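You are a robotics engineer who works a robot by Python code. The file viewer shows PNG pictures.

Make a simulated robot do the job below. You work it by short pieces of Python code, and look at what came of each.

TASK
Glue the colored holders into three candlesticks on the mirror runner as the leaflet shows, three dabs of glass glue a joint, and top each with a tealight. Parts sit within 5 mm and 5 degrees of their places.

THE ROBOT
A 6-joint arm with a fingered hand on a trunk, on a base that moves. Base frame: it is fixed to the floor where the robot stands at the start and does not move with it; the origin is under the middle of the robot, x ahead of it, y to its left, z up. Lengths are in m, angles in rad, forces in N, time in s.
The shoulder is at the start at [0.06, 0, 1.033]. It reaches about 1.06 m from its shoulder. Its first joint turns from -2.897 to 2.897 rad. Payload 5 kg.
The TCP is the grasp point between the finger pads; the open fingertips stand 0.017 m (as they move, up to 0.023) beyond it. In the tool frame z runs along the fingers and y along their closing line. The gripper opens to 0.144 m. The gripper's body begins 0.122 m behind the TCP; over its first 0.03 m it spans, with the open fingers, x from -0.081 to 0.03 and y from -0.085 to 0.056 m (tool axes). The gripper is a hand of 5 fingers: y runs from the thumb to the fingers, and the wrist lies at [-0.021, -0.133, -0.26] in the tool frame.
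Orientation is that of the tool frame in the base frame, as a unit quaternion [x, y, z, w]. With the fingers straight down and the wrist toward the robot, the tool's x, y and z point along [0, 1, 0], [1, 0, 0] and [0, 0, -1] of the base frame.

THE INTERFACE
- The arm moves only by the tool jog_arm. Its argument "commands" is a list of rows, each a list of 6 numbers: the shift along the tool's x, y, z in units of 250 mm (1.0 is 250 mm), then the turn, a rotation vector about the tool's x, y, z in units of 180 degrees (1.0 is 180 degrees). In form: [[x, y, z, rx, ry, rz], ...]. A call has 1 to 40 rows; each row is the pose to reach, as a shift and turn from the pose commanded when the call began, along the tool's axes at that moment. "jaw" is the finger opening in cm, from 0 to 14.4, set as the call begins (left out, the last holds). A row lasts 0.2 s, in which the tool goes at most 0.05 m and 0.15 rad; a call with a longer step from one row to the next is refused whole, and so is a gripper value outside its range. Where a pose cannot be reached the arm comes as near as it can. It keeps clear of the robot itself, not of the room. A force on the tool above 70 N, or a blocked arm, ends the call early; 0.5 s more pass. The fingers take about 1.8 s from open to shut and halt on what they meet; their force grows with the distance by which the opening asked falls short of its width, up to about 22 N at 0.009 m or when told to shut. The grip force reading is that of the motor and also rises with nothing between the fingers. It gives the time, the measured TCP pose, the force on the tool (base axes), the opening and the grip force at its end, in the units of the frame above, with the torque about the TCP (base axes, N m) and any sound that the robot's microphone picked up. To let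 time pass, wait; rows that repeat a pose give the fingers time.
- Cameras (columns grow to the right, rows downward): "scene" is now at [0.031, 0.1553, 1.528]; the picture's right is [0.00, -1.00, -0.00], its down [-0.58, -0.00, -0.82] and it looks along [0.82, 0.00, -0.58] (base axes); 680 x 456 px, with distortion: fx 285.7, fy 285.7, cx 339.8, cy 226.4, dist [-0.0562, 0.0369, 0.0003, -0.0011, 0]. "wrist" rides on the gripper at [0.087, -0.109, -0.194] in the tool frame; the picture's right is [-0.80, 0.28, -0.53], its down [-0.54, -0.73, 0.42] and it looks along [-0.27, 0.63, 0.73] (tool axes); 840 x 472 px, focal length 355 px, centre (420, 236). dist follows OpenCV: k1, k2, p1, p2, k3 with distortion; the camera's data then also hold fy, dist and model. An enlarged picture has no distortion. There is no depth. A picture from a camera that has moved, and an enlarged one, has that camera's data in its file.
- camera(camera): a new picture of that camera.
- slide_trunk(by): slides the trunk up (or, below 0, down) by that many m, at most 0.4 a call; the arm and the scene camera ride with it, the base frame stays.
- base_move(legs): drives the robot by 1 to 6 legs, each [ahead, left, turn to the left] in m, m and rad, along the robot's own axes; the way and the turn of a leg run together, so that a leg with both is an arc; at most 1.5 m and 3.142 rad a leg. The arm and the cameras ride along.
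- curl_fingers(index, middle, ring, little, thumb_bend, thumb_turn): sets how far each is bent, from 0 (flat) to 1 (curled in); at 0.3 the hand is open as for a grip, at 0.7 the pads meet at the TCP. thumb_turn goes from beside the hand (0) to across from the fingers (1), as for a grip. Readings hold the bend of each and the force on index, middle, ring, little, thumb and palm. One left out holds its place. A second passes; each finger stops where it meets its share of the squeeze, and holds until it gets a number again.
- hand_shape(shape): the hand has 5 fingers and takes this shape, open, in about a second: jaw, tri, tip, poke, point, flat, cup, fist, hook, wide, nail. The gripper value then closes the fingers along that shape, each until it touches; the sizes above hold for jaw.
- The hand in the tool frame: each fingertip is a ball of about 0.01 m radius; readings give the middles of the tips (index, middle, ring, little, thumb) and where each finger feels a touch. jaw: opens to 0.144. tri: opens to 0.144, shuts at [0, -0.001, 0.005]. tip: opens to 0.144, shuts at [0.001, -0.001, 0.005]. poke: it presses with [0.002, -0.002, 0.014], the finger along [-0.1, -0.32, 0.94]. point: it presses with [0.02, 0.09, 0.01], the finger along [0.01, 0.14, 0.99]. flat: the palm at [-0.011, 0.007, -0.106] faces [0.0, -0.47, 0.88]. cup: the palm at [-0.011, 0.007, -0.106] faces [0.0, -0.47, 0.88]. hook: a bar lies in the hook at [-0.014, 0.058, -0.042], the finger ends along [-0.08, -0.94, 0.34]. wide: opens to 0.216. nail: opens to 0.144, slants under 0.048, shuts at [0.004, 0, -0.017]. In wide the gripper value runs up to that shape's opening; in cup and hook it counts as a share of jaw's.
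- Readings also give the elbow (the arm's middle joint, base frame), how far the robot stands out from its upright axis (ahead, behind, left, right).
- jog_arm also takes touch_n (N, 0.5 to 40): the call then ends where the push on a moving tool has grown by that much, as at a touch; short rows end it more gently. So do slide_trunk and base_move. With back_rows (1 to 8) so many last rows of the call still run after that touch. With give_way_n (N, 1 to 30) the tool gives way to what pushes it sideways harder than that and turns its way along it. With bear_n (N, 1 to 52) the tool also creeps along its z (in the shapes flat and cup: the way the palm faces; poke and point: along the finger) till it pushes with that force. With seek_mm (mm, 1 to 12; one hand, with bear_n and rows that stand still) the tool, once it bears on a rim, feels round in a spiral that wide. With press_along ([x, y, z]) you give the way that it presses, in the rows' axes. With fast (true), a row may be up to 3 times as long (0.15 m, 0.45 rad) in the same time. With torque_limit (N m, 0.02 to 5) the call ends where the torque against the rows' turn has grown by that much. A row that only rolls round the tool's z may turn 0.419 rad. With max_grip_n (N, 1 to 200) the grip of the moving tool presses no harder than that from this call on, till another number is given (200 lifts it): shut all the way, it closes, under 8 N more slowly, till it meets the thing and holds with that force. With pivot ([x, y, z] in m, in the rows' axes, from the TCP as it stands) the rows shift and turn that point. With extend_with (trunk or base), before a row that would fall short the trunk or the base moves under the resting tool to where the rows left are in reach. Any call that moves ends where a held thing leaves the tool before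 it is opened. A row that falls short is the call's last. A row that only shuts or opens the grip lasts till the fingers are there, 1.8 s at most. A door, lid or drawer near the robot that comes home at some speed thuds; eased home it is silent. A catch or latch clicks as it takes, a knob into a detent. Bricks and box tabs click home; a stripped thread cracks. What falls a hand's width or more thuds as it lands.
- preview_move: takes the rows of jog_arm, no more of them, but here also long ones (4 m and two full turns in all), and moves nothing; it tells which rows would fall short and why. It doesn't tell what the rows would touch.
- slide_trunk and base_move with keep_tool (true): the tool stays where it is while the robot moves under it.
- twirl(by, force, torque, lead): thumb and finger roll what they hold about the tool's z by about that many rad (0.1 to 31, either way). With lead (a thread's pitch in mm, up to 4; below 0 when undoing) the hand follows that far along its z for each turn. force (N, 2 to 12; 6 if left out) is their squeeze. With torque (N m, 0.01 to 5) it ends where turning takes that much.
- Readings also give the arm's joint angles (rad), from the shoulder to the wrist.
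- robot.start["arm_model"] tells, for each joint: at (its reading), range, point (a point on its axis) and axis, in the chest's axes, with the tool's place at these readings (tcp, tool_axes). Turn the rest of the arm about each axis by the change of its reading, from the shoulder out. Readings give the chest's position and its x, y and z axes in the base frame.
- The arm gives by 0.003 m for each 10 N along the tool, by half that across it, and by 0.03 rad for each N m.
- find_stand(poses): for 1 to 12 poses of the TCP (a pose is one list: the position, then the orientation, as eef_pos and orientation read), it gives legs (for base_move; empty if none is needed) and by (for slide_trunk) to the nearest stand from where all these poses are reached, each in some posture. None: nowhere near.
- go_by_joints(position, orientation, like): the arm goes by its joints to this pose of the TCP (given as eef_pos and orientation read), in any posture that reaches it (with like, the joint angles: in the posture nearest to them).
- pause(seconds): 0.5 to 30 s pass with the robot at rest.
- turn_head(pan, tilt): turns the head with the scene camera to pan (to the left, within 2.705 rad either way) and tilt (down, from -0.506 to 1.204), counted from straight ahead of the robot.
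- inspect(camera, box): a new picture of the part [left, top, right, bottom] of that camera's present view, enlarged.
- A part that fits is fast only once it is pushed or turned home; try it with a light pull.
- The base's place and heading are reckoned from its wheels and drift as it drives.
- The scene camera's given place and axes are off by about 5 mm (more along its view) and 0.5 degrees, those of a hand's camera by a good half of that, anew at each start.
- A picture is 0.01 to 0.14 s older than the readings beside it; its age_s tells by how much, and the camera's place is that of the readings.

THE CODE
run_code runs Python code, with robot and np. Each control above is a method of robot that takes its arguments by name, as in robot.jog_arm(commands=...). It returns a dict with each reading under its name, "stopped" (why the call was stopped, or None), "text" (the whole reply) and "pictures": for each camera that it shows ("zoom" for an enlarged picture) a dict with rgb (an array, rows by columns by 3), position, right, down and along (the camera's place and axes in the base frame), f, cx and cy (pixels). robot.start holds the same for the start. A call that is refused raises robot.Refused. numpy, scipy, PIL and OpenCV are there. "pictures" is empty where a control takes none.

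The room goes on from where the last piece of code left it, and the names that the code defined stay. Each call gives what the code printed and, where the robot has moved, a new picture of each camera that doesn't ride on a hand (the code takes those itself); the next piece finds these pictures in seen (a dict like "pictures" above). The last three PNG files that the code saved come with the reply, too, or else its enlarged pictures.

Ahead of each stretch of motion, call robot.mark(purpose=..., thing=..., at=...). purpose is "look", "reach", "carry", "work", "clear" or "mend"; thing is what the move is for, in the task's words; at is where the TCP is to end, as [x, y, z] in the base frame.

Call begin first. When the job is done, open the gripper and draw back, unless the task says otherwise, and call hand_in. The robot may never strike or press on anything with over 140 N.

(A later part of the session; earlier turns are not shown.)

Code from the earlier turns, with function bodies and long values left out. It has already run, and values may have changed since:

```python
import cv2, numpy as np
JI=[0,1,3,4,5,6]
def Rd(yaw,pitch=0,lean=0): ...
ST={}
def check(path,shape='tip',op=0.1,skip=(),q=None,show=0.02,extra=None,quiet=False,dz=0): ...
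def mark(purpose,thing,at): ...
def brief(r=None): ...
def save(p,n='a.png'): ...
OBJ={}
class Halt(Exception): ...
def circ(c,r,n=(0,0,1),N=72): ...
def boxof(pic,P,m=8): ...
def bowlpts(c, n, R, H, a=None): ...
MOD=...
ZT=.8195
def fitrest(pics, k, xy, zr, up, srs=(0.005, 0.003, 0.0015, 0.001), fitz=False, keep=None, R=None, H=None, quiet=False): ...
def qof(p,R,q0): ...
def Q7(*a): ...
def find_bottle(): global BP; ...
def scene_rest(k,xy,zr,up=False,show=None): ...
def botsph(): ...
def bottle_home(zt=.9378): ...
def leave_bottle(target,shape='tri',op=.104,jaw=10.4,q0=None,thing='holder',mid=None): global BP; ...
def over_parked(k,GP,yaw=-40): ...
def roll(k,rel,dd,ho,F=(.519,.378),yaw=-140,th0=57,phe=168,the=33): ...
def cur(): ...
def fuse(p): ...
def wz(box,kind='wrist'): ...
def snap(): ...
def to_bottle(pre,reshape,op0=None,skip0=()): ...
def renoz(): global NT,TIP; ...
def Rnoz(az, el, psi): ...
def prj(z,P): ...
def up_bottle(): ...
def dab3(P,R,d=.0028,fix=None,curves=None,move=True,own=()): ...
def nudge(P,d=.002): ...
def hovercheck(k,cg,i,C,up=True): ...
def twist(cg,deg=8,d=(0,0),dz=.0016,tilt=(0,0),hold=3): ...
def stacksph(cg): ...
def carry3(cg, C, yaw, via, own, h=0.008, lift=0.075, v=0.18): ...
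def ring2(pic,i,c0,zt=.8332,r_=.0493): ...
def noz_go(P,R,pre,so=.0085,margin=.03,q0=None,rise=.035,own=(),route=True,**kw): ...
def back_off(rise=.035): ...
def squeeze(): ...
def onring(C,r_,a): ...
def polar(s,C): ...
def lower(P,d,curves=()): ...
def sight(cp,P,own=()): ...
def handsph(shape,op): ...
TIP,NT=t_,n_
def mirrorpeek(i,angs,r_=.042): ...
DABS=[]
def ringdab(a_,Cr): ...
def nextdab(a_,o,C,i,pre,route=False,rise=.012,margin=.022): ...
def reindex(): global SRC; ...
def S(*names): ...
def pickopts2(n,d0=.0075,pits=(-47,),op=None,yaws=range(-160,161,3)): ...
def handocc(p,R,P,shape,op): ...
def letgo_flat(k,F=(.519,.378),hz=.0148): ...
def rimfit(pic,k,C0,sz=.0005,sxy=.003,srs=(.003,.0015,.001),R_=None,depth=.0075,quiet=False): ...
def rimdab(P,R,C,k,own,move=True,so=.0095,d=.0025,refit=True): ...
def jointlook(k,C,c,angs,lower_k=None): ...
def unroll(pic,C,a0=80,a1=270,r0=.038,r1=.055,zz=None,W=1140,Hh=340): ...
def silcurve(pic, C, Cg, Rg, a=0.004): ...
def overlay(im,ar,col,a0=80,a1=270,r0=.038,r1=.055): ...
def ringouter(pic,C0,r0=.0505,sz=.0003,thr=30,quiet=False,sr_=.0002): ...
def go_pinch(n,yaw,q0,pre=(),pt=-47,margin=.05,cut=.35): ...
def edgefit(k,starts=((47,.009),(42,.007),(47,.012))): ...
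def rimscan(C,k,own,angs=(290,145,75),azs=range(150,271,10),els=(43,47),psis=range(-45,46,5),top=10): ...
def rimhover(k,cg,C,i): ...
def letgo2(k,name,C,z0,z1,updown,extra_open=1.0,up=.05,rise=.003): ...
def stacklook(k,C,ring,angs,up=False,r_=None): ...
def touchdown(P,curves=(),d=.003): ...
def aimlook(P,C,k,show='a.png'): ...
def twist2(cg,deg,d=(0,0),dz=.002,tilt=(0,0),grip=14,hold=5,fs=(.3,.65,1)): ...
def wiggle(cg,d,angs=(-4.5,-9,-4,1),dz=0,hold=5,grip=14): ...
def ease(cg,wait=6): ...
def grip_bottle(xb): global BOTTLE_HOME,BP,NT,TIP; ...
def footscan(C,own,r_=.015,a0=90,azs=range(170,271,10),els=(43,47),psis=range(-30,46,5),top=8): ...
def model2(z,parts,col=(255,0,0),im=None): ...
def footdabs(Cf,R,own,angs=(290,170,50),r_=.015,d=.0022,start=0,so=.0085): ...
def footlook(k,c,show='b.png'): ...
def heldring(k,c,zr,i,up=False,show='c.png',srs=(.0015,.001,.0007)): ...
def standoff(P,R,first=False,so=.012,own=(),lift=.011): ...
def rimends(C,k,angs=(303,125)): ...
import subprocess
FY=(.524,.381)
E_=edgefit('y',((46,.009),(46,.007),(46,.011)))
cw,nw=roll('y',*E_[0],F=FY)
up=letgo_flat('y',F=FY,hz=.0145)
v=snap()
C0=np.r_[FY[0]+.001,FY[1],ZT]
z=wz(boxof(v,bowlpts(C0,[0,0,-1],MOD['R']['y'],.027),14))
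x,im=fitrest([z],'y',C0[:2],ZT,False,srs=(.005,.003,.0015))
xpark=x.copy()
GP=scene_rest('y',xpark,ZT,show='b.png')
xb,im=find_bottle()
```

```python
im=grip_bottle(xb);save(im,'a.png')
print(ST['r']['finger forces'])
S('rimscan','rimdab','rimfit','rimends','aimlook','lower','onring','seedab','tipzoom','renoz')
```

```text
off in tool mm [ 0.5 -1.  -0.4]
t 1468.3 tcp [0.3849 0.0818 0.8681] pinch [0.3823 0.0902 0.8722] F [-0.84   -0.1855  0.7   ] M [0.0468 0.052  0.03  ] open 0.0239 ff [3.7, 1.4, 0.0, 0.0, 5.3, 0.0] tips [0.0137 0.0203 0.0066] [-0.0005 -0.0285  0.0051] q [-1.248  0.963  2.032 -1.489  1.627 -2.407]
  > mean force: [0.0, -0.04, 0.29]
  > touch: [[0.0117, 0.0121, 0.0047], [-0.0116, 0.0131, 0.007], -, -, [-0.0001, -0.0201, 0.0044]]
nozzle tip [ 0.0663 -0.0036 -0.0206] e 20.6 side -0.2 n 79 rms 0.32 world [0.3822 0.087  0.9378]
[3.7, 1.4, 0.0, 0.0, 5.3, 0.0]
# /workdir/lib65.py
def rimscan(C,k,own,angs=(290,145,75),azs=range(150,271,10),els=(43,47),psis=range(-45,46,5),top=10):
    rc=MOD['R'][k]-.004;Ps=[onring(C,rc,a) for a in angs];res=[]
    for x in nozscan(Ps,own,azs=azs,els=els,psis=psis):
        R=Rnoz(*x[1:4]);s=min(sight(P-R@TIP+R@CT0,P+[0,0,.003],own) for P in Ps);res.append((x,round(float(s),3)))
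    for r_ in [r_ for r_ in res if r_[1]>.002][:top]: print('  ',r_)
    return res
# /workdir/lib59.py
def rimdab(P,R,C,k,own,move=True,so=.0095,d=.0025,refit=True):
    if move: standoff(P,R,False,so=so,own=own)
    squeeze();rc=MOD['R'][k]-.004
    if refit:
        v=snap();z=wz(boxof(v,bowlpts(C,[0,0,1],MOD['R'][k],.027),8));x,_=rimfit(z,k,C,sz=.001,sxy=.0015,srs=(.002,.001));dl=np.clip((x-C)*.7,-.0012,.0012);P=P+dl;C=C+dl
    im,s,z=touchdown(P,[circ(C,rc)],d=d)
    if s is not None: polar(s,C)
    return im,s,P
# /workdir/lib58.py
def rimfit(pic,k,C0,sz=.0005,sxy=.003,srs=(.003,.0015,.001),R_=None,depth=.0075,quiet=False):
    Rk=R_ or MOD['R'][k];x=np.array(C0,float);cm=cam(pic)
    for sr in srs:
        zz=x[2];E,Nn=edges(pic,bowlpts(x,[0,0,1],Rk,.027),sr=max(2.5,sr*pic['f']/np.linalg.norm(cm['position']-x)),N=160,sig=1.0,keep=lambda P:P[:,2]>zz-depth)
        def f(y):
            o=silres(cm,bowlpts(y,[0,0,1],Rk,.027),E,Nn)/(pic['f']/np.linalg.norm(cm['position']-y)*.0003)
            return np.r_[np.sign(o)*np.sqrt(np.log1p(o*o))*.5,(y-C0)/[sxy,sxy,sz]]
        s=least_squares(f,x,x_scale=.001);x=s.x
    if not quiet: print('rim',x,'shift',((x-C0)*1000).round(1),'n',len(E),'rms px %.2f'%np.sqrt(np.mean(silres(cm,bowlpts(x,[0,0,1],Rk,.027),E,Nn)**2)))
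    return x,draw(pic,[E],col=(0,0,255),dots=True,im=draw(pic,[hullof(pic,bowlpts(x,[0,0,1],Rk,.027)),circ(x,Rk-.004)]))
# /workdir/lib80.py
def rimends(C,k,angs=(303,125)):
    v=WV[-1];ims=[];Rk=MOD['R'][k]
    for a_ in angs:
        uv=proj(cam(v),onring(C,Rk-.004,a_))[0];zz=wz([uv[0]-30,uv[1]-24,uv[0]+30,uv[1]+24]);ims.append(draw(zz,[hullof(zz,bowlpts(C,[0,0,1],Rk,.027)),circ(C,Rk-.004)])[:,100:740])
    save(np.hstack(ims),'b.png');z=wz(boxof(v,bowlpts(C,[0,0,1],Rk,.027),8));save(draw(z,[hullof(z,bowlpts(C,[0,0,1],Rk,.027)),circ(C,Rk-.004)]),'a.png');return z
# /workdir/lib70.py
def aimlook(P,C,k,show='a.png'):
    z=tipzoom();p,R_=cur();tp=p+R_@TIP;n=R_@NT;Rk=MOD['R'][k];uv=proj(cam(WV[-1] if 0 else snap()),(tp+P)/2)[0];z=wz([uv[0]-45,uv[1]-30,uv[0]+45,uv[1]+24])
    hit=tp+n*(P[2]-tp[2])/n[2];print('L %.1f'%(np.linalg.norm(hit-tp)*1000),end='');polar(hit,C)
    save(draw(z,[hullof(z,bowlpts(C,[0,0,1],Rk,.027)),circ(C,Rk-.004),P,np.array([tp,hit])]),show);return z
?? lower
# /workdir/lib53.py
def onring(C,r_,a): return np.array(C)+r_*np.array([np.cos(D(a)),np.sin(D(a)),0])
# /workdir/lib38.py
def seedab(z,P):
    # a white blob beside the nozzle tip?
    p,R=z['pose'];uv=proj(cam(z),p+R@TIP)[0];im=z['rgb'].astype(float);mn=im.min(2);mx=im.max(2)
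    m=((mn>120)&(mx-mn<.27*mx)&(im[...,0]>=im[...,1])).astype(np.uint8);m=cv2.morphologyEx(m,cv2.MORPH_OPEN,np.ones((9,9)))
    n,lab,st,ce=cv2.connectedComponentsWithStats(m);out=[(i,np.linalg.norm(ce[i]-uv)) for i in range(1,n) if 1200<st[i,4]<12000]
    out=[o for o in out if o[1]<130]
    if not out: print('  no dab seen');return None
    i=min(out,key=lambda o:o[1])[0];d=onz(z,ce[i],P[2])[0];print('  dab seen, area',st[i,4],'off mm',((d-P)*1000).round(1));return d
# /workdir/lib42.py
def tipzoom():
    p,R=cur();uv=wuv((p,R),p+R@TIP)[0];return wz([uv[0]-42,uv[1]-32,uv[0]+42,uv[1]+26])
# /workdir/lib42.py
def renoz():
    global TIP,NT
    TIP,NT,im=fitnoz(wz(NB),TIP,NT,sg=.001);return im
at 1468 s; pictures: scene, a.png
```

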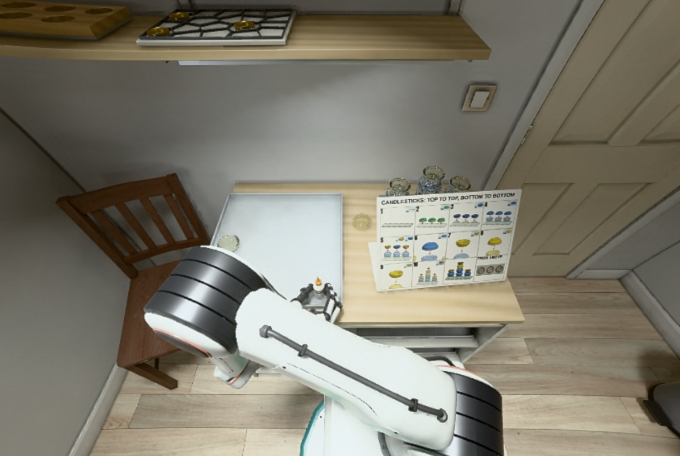

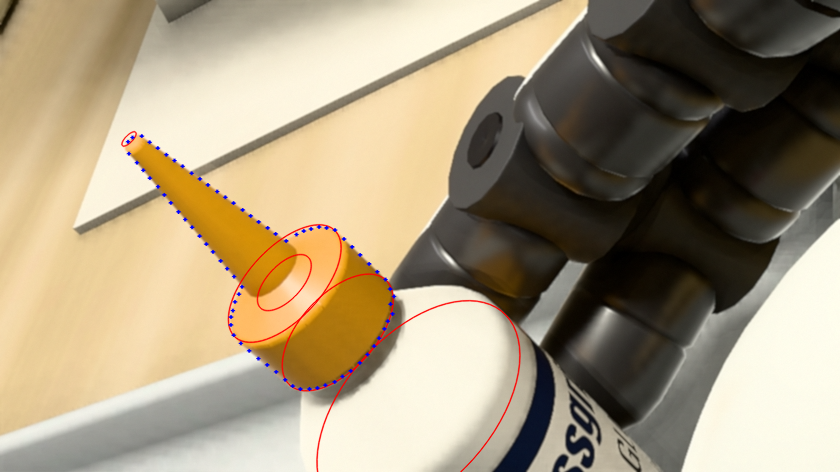

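```python
C=np.array([.7702,.4594,.9968]);own=('s1f',)
res=rimscan(C,'y',own,angs=(297,142,98),azs=range(170,241,10),els=(47,),psis=range(-30,21,5))
print([r for r in res if r[0][1]==200])
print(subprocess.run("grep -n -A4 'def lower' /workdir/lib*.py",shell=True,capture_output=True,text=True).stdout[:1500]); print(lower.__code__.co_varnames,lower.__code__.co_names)
```

```text
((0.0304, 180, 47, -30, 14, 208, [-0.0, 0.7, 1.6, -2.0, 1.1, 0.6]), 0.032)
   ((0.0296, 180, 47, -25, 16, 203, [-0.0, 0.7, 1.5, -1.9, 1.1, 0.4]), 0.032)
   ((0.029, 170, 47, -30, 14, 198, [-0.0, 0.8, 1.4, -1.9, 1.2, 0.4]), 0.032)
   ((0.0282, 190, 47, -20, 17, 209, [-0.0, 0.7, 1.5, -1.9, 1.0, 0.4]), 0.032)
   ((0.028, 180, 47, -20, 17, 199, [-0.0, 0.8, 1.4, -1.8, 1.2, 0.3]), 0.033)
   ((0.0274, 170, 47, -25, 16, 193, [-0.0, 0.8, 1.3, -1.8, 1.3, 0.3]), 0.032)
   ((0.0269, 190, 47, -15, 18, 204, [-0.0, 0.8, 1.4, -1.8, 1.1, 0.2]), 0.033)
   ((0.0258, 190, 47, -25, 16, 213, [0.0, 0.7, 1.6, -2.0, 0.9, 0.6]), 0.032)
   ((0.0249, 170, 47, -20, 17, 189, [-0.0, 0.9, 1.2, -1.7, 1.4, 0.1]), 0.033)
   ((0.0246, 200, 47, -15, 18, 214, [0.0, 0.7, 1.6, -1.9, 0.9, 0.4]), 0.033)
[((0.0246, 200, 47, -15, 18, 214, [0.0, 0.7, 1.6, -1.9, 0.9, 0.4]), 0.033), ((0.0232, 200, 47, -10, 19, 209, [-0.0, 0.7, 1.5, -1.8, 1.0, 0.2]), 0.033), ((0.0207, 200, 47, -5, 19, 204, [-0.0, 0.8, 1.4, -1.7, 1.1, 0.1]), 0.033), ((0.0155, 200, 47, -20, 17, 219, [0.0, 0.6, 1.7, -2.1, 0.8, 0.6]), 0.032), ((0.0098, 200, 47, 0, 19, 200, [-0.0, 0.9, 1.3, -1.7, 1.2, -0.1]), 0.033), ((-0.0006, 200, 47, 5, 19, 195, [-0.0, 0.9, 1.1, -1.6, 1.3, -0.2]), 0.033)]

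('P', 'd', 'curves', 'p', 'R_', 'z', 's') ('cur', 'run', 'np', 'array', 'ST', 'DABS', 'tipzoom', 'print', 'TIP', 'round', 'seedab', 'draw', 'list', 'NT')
at 1468 s; pictures: none, as the robot has not moved
```

```python
for a_ in ((200,47,-10),(200,47,-15),(190,47,-20),(190,47,-15)):
    R=Rnoz(*a_);n=R@NT;print(a_)
    for ang in (297,98):
        P=onring(C,MOD['R']['y']-.004,ang)
        for rise in (0,.045):
            p_=P-n*.017+[0,0,rise]-R@TIP;q=qof(p_,R,Q7(0,.7,1.5,-1.8,1,.2));o=check([(p_,R)],'tri',.03,q=q,extra=botsph()[1:],show=.05,quiet=True,skip=own)
            print('   ',ang,rise,{k:v[:2] for k,v in o['best'].items() if v[0]<.05})
```

```text
(200, 47, -10)
    297 0 {}
    297 0.045 {'shelf': (0.0414, 'j6')}
    98 0 {'wall': (0.0282, 'side1')}
    98 0.045 {'wall': (0.0282, 'side1'), 'shelf': (0.0413, 'j6')}
(200, 47, -15)
    297 0 {'leaflet': (0.0351, 'cam')}
    297 0.045 {'shelf': (0.0454, 'j6'), 'leaflet': (0.0453, 'cam')}
    98 0 {'wall': (0.0359, 'rPIP')}
    98 0.045 {'wall': (0.0359, 'rPIP'), 'shelf': (0.0428, 'j6')}
(190, 47, -20)
    297 0 {'leaflet': (0.0485, 'cam')}
    297 0.045 {'shelf': (0.0472, 'j6')}
    98 0 {'wall': (0.0399, 'back1')}
    98 0.045 {'wall': (0.0399, 'back1'), 'shelf': (0.046, 'j6')}
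(190, 47, -15)
    297 0 {}
    297 0.045 {'shelf': (0.043, 'j6')}
    98 0 {'wall': (0.0298, 'back1')}
    98 0.045 {'wall': (0.0298, 'back1'), 'shelf': (0.043, 'j6')}
at 1468 s; pictures: none, as the robot has not moved
```

```python
GLO=3.7
R=Rnoz(200,47,-10);rc=MOD['R']['y']-.0037;P=onring(C,rc,297)
mark('carry','glass glue bottle',P-R@TIP)
noz_go(P,R,pre=up_bottle(),margin=.04,rise=.04,own=own,so=.0105);brief()
renoz();v=snap()
z=wz(boxof(v,bowlpts(C,[0,0,1],MOD['R']['y'],.027),8));Cx,im=rimfit(z,'y',C,sz=.001,sxy=.002);save(im,'c.png')
z=rimends(Cx,'y',angs=(297,120))
```

```text
rows 32 ikerr 0.0000 maxdq 0.16 q_end [ 0.    0.73  1.48 -1.79  0.97  0.2 ] |q6|min 0.96 {}
t 1475.9 tcp [0.8334 0.4493 1.0574] pinch [0.8362 0.4424 1.0512] F [-0.1117 -0.5723 -0.3   ] M [0.0342 0.023  0.02  ] open 0.0259 ff [4.3, 1.4, 0.1, 0.0, 5.6, 0.0] tips [0.0116 0.019  0.0062] [ 0.0015 -0.029   0.004 ] q [-0.002  0.714  1.497 -1.792  0.97   0.195]
  > touch: [[0.0116, 0.0123, 0.0043], [-0.0111, 0.0133, 0.0062], -, -, [0.0011, -0.0197, 0.0037]]
nozzle tip [ 0.0655 -0.0041 -0.0209] e 21.2 side -0.6 n 80 rms 0.28 world [0.7919 0.4289 1.0067]
rim [0.7694 0.4603 0.9979] shift [-0.8  0.9  1.1] n 80 rms px 2.16
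at 1476 s; pictures: scene, c.png, b.png, a.png
```

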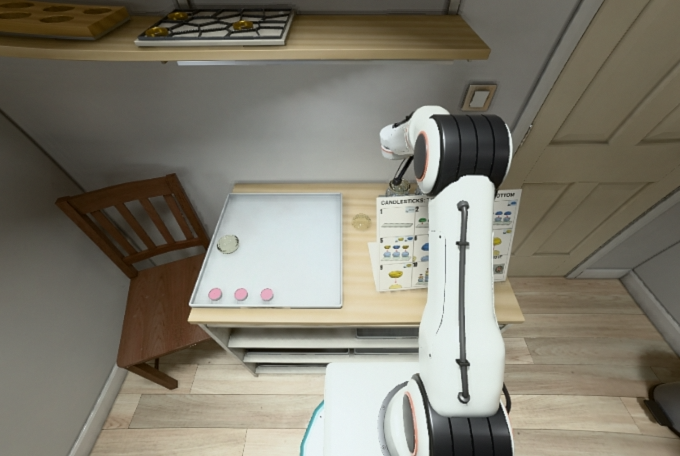

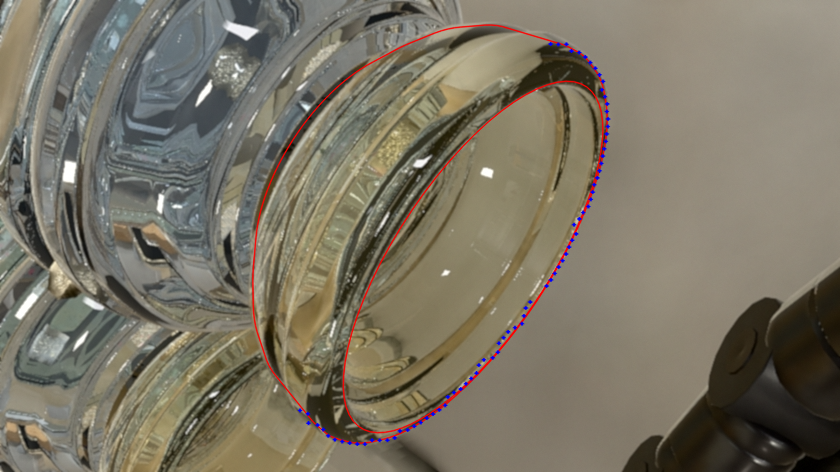

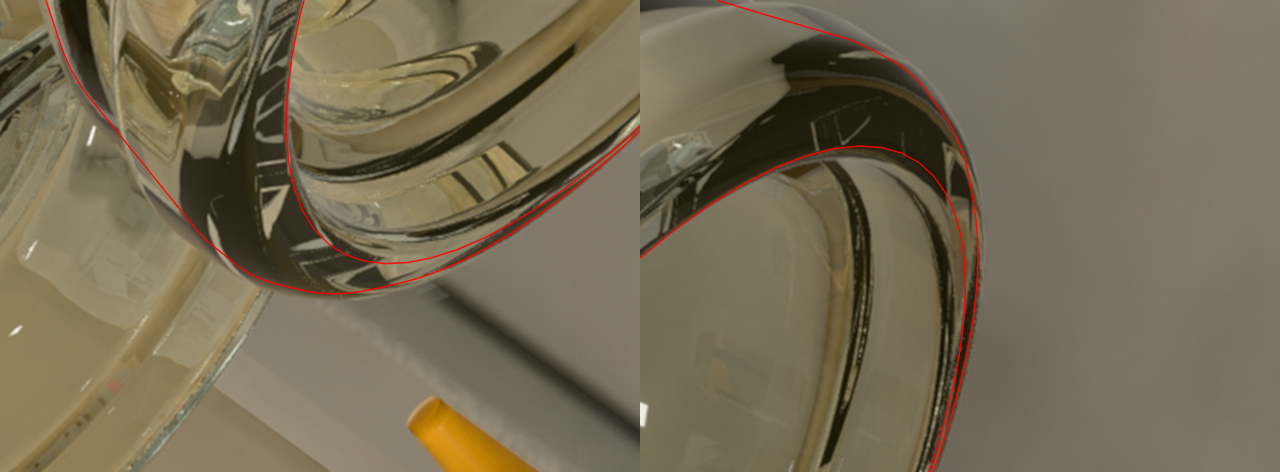

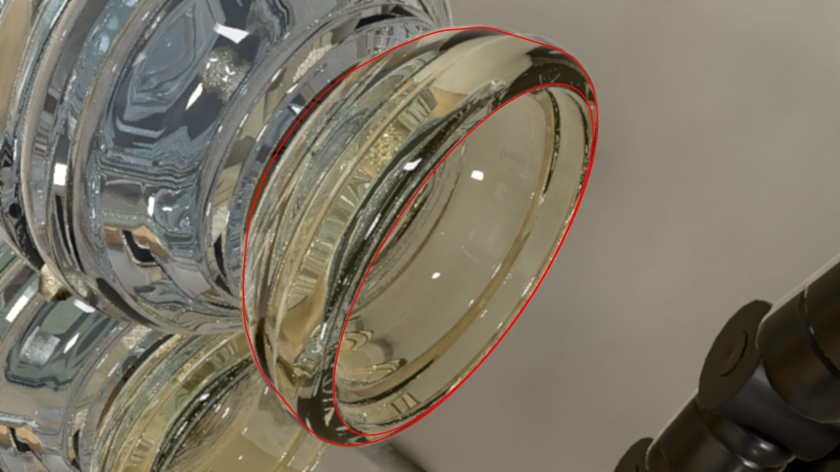

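```python
C=(Cx*.75+C*.25);print(C)
rc=MOD['R']['y']-.0033;P=onring(C,rc,297)
DABS.clear();mark('work','glass glue dabs on the yellow rim',P-R@TIP)
im,s,P=rimdab(P,R,C,'y',own,move=False,d=.0024,refit=False);save(im,'a.png')
```

```text
[0.7696 0.4601 0.9977]
nozzle tip [ 0.0657 -0.0039 -0.0216] e 21.3 side -0.5 n 80 rms 0.32 world [0.7913 0.429  1.0064]
  off axis mm [ 0.6  2.7 -1.4]
t 1477.7 tip-P [0.7 1.  2.9] F [0.0, -0.01, -0.66]
  dab seen, area 4823 off mm [0.6 1.2 0. ]
  r 33.9 angle -61
at 1478 s; pictures: scene, a.png
```

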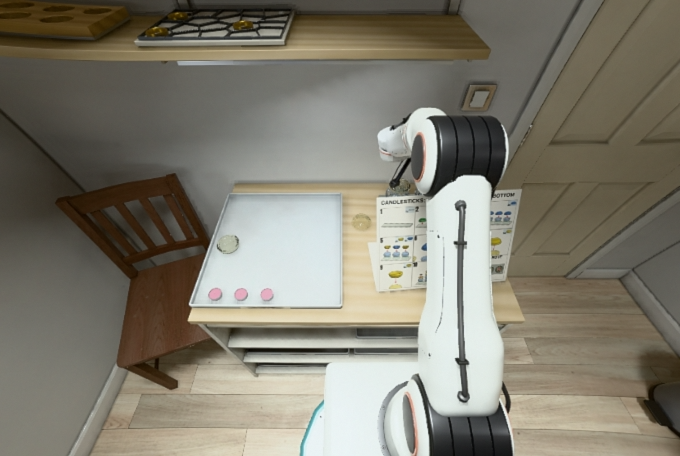

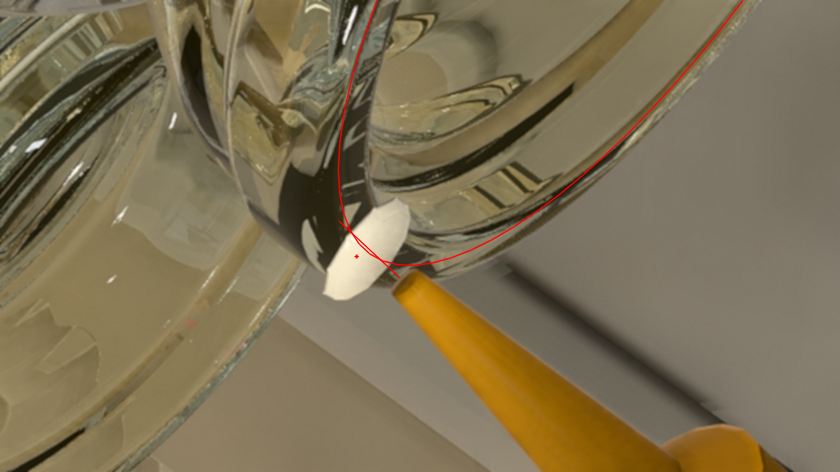

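```python
P=onring(C,rc,144)
standoff(P,R,False,so=.0095,own=own);squeeze()
v=snap();z=wz(boxof(v,bowlpts(C,[0,0,1],MOD['R']['y'],.027),8));Cx,im=rimfit(z,'y',C,sz=.001,sxy=.0015,srs=(.002,.001));save(im,'b.png')
z=aimlook(onring(Cx,rc,144),Cx,'y')
```

```text
nozzle tip [ 0.0648 -0.005  -0.0224] e 22.1 side -1.4 n 80 rms 0.30 world [0.7476 0.483  1.0052]
rim [0.7694 0.4595 0.9982] shift [-0.3 -0.6  0.5] n 77 rms px 2.66
L 9.9  r 35.3 angle 143
at 1480 s; pictures: scene, b.png, a.png
```

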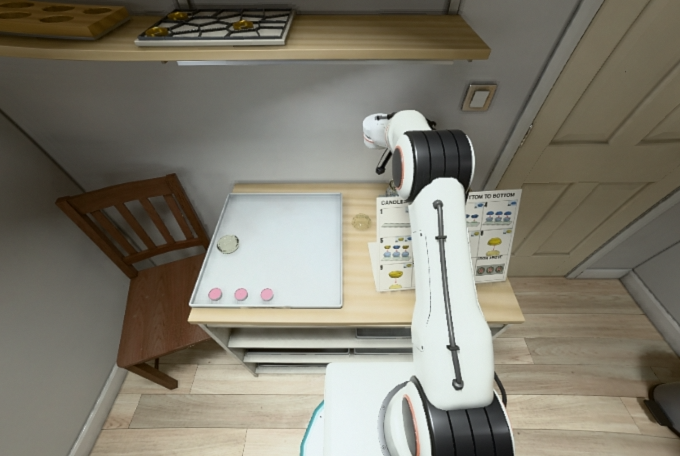

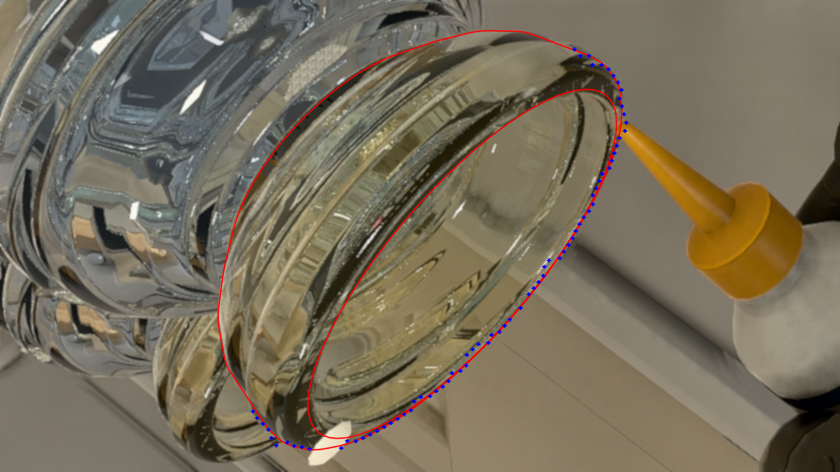

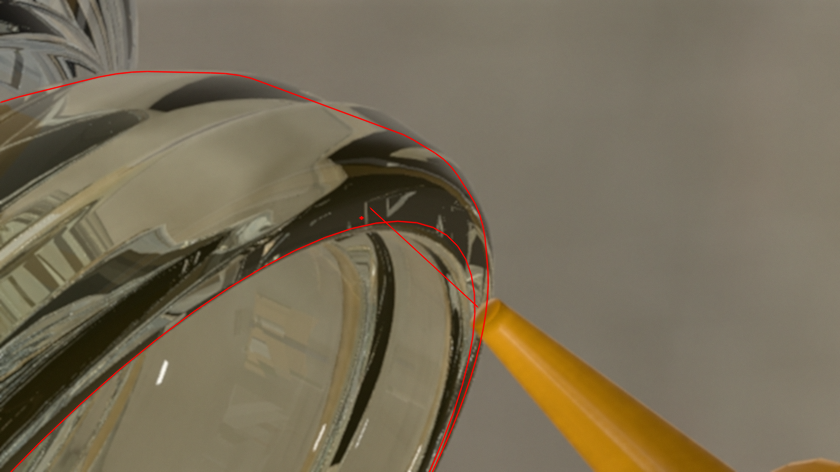

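```python
C=(Cx*.6+C*.4);P=onring(C,rc+.0002,143)
im,s,z=touchdown(P,[circ(C,rc)],d=.0024);save(im,'c.png')
if s is not None:
    polar(s,C)
```

```text
off axis mm [ 0.4  0.  -0.4]
t 1481.3 tip-P [2.1 0.7 2. ] F [0.05, 0.04, -0.41]
  no dab seen
at 1481 s; pictures: scene, c.png
```

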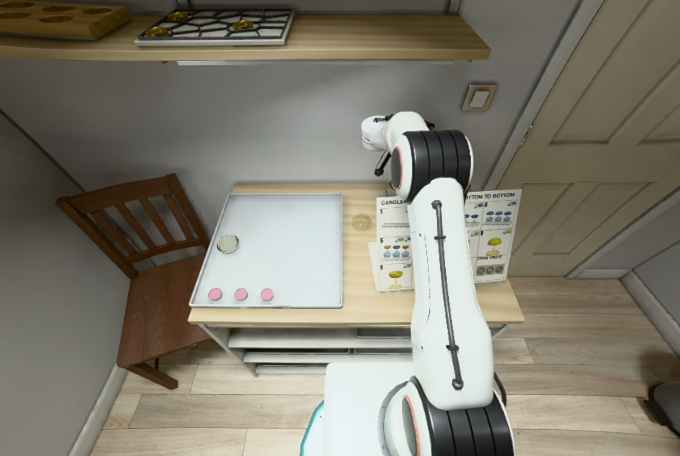

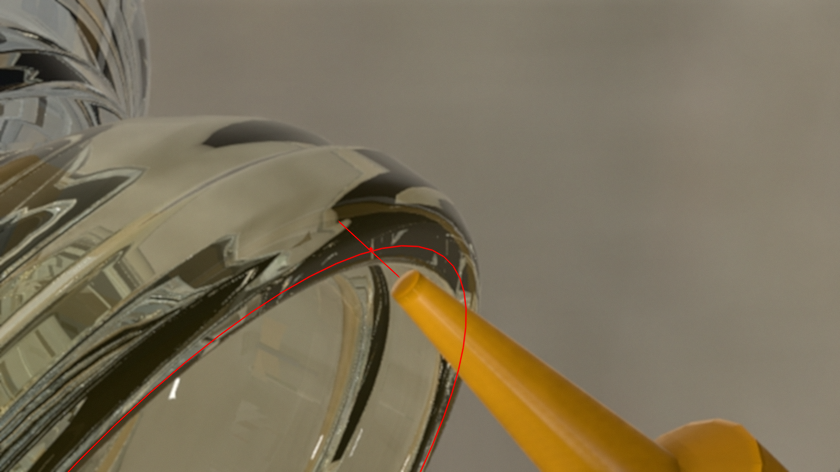

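```python
DABS.pop()
p,R_=cur();n=R_@NT
o=lower(P,n*.002,[circ(C,rc)]);print(type(o),DABS)
if isinstance(o,tuple):
    save(o[0],'c.png')
```

```text
t 1482.0 tip-P [1.2 0.8 0.7]
  dab seen, area 4640 off mm [-0.1 -0.1  0. ]
<class 'tuple'> [1482.0]
at 1482 s; pictures: scene, c.png
```

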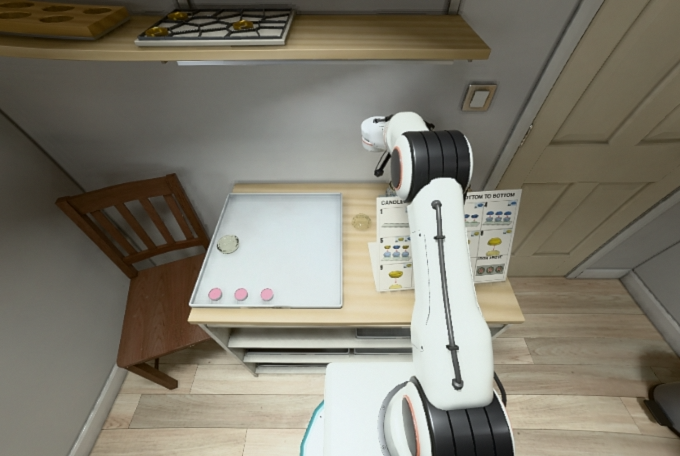

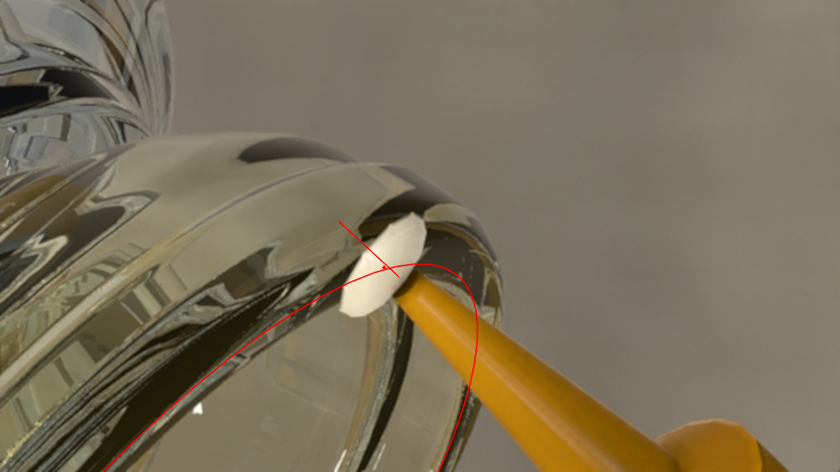

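```python
DABS[:]=[1477.7,1482.0]
P=onring(C,rc,92)
standoff(P,R,False,so=.009,own=own);squeeze()
v=snap();z=wz(boxof(v,bowlpts(C,[0,0,1],MOD['R']['y'],.027),8));Cx,im=rimfit(z,'y',C,sz=.001,sxy=.0015,srs=(.002,.001));save(im,'b.png')
z=aimlook(onring(Cx,rc,92),Cx,'y')
```

```text
nozzle tip [ 0.0645 -0.005  -0.0238] e 23.0 side -1.2 n 80 rms 0.29 world [0.7729 0.4948 1.0051]
rim [0.7684 0.4584 0.999 ] shift [-1.1 -1.3  1. ] n 79 rms px 2.44
L 8.8  r 34.3 angle 92
at 1484 s; pictures: scene, b.png, a.png
```

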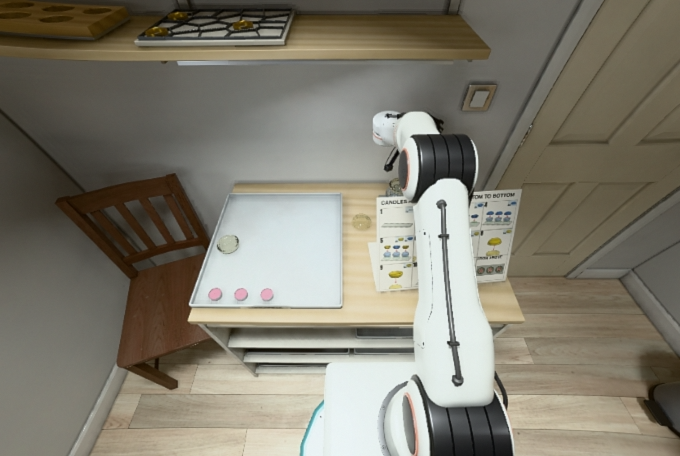

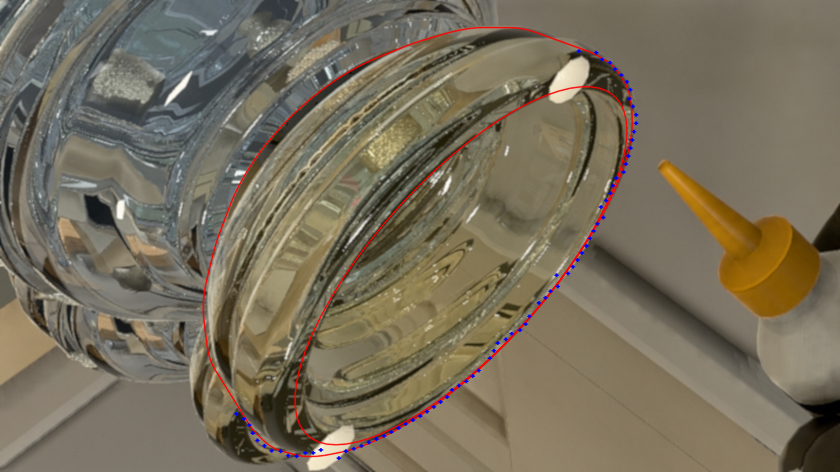

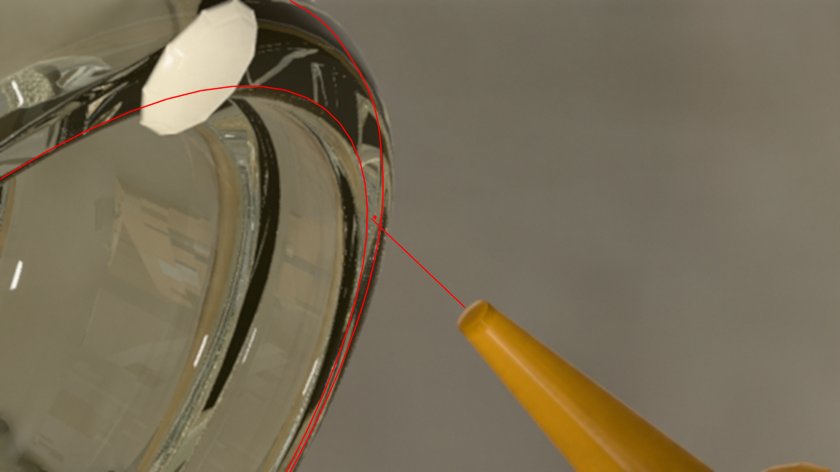

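```python
C3=(Cx*.7+C*.3);P=onring(C3,rc,93)
im,s,z=touchdown(P,[circ(C3,rc)],d=.0016);save(im,'c.png')
if s is not None: polar(s,C3)
```

```text
off axis mm [-0.   0.7 -0.2]
t 1485.1 tip-P [1.3 2.9 2.5] F [-0.11, -0.04, -0.4]
  no dab seen
at 1485 s; pictures: scene, c.png
```

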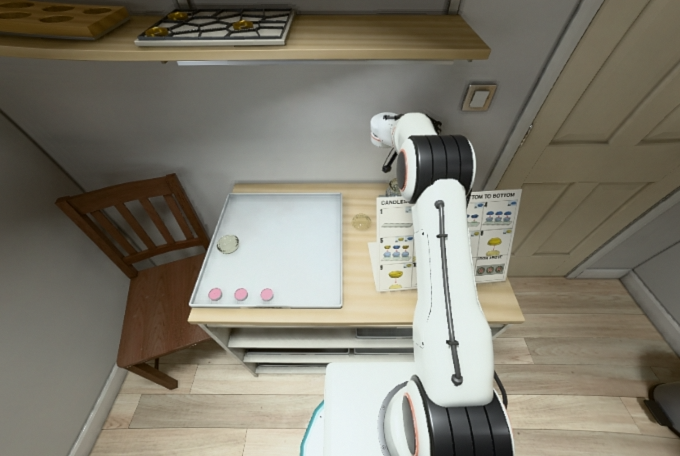

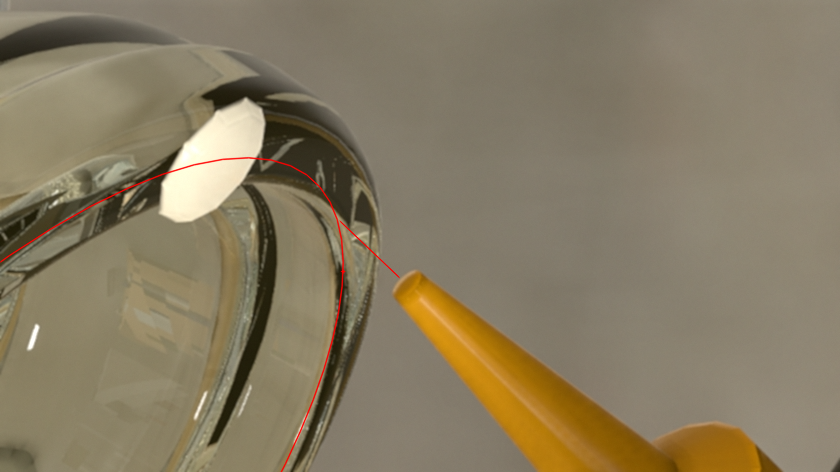

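```python
v=snap();z=wz(boxof(v,bowlpts(C,[0,0,1],MOD['R']['y'],.027),8));Cx,im=rimfit(z,'y',C3,sz=.001,sxy=.0015,srs=(.003,.002,.001));save(im,'b.png')
z=aimlook(onring(Cx,rc,93),Cx,'y')
```

```text
rim [0.7687 0.4596 0.9999] shift [-0.   0.8  1.2] n 80 rms px 3.18
L 1.9  r 36.2 angle 93
at 1485 s; pictures: b.png, a.png
```

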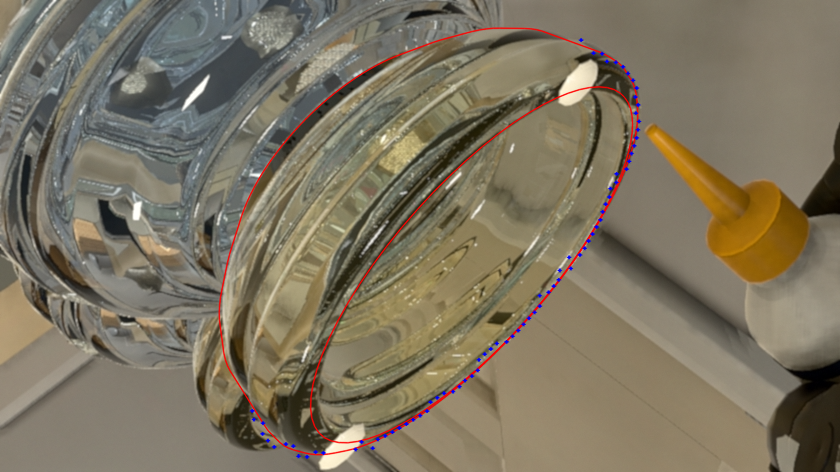

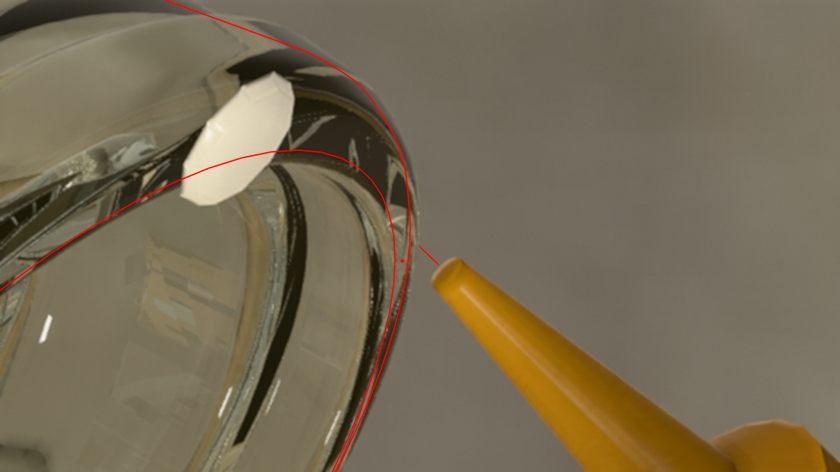

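```python
p,R_=cur();n=R_@NT;print(n)
o=lower(onring(Cx,rc,93),n*.0016+np.array([0,-.0014,0]),[circ(Cx,rc)]);save(o[0],'c.png');print(DABS)
```

```text
[-0.6768 -0.2372 -0.6969]
t 1485.8 tip-P [-0.3 -0.3 -0.8]
  dab seen, area 4377 off mm [-6.5 -2.9  0. ]
[1477.7, 1482.0, 1485.8]
at 1486 s; pictures: scene, c.png
```

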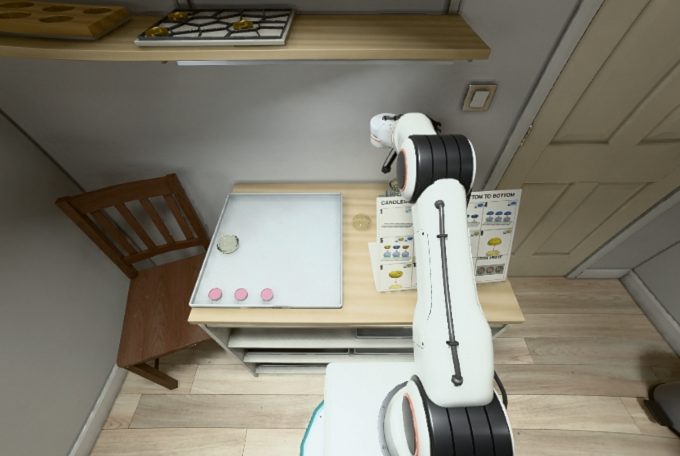

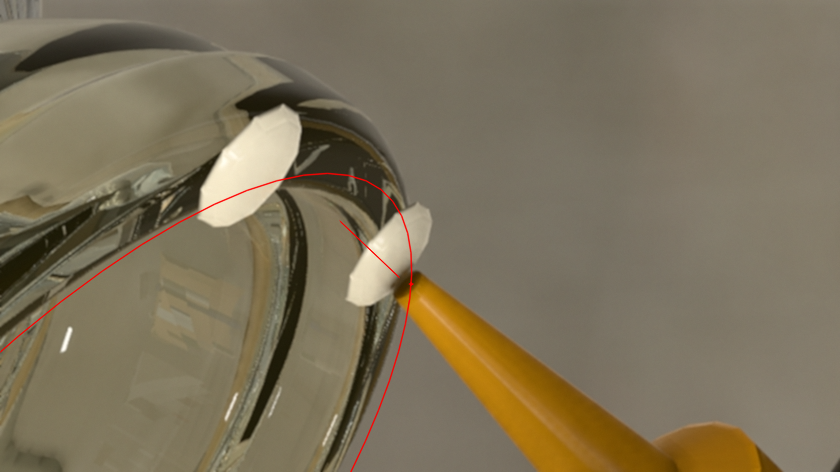

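```python
for zt in (1.02,1.05,1.08,1.11):
    print('tcp z',zt)
    q=Q7(.16,.62,1.44,-.78,.67,.8)
    for yw in (-70,-60,-50,-40,-30,-20,-10,0,10,20,30,40,50,60):
        R_=Rd(yw,0,-.5);p_=np.array([.770,.4595,zt])
        try: q=qof(p_,R_,q if yw>-70 else Q7(.1,.7,1.3,-1.2,1.,1.6))
        except Halt as e: print(yw,e);continue
        o=check([(p_,R_)],'tri',.075,q=q,quiet=True,skip=('s1f','s1e','s1d'))
        print('  ',yw,np.round(q[JI],2),{k:v[:2] for k,v in o['best'].items() if v[0]<.045})
```

```text
tcp z 1.02
   -70 [ 0.08  0.76  1.21 -1.04  1.18  1.17] {'shelf': (0.0147, 'j6')}
   -60 [ 0.1   0.7   1.31 -0.98  1.    1.09] {'shelf': (0.0157, 'j6')}
   -50 [ 0.13  0.66  1.38 -0.9   0.83  0.97] {'shelf': (0.0173, 'j6')}
   -40 [ 0.16  0.62  1.43 -0.77  0.68  0.78] {'shelf': (0.0225, 'j6')}
   -30 [ 0.2   0.61  1.46 -0.57  0.56  0.51] {'shelf': (0.0332, 'j6')}
   -20 [ 0.24  0.6   1.47 -0.29  0.49  0.12] {}
   -10 [ 0.28  0.61  1.45  0.02  0.5  -0.34] {}
   0 [ 0.31  0.63  1.41  0.26  0.57 -0.75] {}
   10 [ 0.35  0.67  1.35  0.38  0.7  -1.08] {}
   20 [ 0.37  0.72  1.27  0.42  0.85 -1.34] {}
   30 [ 0.39  0.78  1.17  0.4   1.02 -1.55] {}
   40 [ 0.41  0.86  1.03  0.35  1.21 -1.73] {}
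   50 [ 0.41  0.95  0.87  0.28  1.42 -1.91] {}
   60 [ 0.42  1.08  0.64  0.17  1.65 -2.07] {}
tcp z 1.05
   -70 [ 0.08  0.73  1.18 -1.04  1.23  1.11] {'shelf': (-0.0146, 'j6')}
   -60 [ 0.1   0.67  1.28 -0.97  1.05  1.03] {'shelf': (-0.0135, 'j6')}
   -50 [ 0.13  0.62  1.35 -0.88  0.89  0.9 ] {'shelf': (-0.0115, 'j6')}
   -40 [ 0.16  0.59  1.4  -0.74  0.74  0.71] {'shelf': (-0.0032, 'j6')}
   -30 [ 0.2   0.57  1.43 -0.55  0.62  0.44] {'shelf': (0.0105, 'j6')}
   -20 [ 0.24  0.57  1.44 -0.29  0.56  0.08] {'shelf': (0.0218, 'wrist')}
   -10 [ 0.28  0.58  1.42 -0.01  0.56 -0.34] {'shelf': (0.0225, 'wrist')}
   0 [ 0.31  0.6   1.39  0.2   0.64 -0.73] {'shelf': (0.0221, 'wrist')}
   10 [ 0.35  0.64  1.33  0.32  0.76 -1.05] {'shelf': (0.0248, 'wrist')}
   20 [ 0.37  0.69  1.24  0.37  0.91 -1.3 ] {'shelf': (0.0262, 'j6')}
   30 [ 0.39  0.76  1.14  0.36  1.08 -1.52] {'shelf': (0.034, 'j6')}
   40 [ 0.41  0.84  1.    0.31  1.27 -1.71] {'shelf': (0.0434, 'forearm')}
   50 [ 0.41  0.94  0.83  0.24  1.47 -1.89] {}
   60 [ 0.42  1.08  0.58  0.13  1.73 -2.06] {}
tcp z 1.08
   -70 [ 0.08  0.71  1.14 -1.03  1.29  1.05] {'shelf': (-0.0438, 'j6')}
   -60 [ 0.1   0.65  1.24 -0.96  1.11  0.96] {'shelf': (-0.0426, 'j6')}
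   -50 [ 0.13  0.6   1.32 -0.86  0.94  0.83] {'shelf': (-0.0353, 'j6')}
   -40 [ 0.16  0.57  1.37 -0.72  0.8   0.64] {'shelf': (-0.0187, 'j6')}
   -30 [ 0.2   0.55  1.4  -0.53  0.69  0.38] {'shelf': (-0.0088, 'wrist')}
   -20 [ 0.24  0.54  1.41 -0.29  0.63  0.04] {'shelf': (-0.0062, 'wrist')}
   -10 [ 0.28  0.55  1.39 -0.05  0.64 -0.34] {'shelf': (-0.005, 'wrist')}
   0 [ 0.31  0.58  1.35  0.15  0.7  -0.71] {'shelf': (-0.0057, 'wrist')}
   10 [ 0.35  0.62  1.29  0.27  0.82 -1.02] {'shelf': (-0.0037, 'j6')}
   20 [ 0.37  0.67  1.21  0.32  0.97 -1.28] {'shelf': (-0.0018, 'j6')}
   30 [ 0.39  0.74  1.1   0.32  1.14 -1.49] {'shelf': (0.0105, 'j6')}
   40 [ 0.41  0.82  0.96  0.27  1.33 -1.69] {'shelf': (0.0246, 'j6')}
   50 [ 0.41  0.93  0.77  0.2   1.54 -1.87] {'shelf': (0.0356, 'forearm')}
   60 [ 0.42  1.09  0.48  0.08  1.82 -2.05] {'shelf': (0.0424, 'forearm')}
tcp z 1.11
   -70 [ 0.08  0.69  1.09 -1.04  1.35  0.98] {'shelf': (-0.0702, 'j6')}
   -60 [ 0.1   0.63  1.2  -0.95  1.17  0.9 ] {'shelf': (-0.0507, 'j6')}
   -50 [ 0.13  0.58  1.28 -0.84  1.01  0.77] {'shelf': (-0.0411, 'wrist')}
   -40 [ 0.16  0.54  1.33 -0.71  0.87  0.58] {'shelf': (-0.0406, 'wrist')}
   -30 [ 0.2   0.52  1.36 -0.52  0.76  0.33] {'shelf': (-0.0338, 'wrist')}
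   -20 [ 0.24  0.52  1.37 -0.3   0.7   0.01] {'shelf': (-0.028, 'wrist')}
   -10 [ 0.28  0.53  1.35 -0.08  0.71 -0.35] {'shelf': (-0.0256, 'wrist')}
   0 [ 0.31  0.55  1.31  0.11  0.77 -0.69] {'shelf': (-0.0281, 'j6')}
   10 [ 0.35  0.6   1.25  0.22  0.89 -0.99] {'shelf': (-0.0333, 'j6')}
   20 [ 0.37  0.65  1.16  0.27  1.03 -1.25] {'shelf': (-0.0223, 'j6')}
   30 [ 0.39  0.72  1.05  0.27  1.2  -1.47] {'shelf': (-0.002, 'j6')}
   40 [ 0.41  0.81  0.9   0.23  1.39 -1.67] {'shelf': (0.0151, 'j6')}
   50 [ 0.41  0.93  0.7   0.16  1.62 -1.86] {'shelf': (0.0286, 'j6')}
   60 [ 0.42  1.19  0.23 -0.    1.99 -2.04] {'shelf': (0.0375, 'forearm')}
at 1486 s; pictures: none, as the robot has not moved
```

```python
Crim=np.array([.7698,.4594,.9968])
bottle_home();brief()
leave_bottle(over_parked('y',GP),op=.0868,jaw=8.7,thing='yellow holder');brief()
v=snap();z=wz(boxof(v,bowlpts(np.r_[GP[:2],ZT],[0,0,-1],MOD['R']['y'],.027),14));x,im=fitrest([z],'y',GP[:2],ZT,False,srs=(.004,.002,.001));save(im[0],'a.png');print(x,ST['r']['time']-DABS[0])
```

```text
stop: stopped in row 3: the force on the tool changed by as much a
bottle tip [0.3812 0.0837 0.9387] t 1494.2
t 1494.2 tcp [0.3845 0.0797 0.8699] pinch [0.381  0.0879 0.8733] F [ 0.3494  0.0891 -0.8   ] M [-0.0067 -0.0074  0.03  ] open 0.0234 ff [3.5, 1.5, 0.1, 0.0, 5.1, 0.0] tips [0.0118 0.019  0.0065] [ 0.0001 -0.029   0.0046] q [-1.243  0.925  2.053 -1.457  1.585 -2.421]
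  > touch: [[0.0107, 0.0108, 0.0039], [-0.0133, 0.0134, 0.0071], -, -, [0.0013, -0.0198, 0.0041]]
  > stopped in row 3: the force on the tool changed by as much as was asked; the commanded pose now lies on the row's line, as far along as the tool got
rows 44 ikerr 0.0000 maxdq 0.14 q_end [-0.27  0.69  1.74 -1.29  0.69  1.71] |q6|min 0.69 {}
t 1506.2 tcp [0.5256 0.3798 0.8745] pinch [0.5204 0.3836 0.87  ] F [ 0.5575  0.1708 -0.5   ] M [-0.0149  0.0134 -0.01  ] open 0.0834 ff [0.0, 0.1, 0.0, 0.0, 0.0, 0.0] tips [0.0133 0.0532 0.0053] [-0.0005 -0.0543  0.0037] q [-0.269  0.686  1.754 -1.309  0.689  1.733]
rest [0.5254 0.3797 0.8196] n [89] rms 0.81
[0.5254 0.3797 0.8196] 28.5
at 1506 s; pictures: scene, a.png
```

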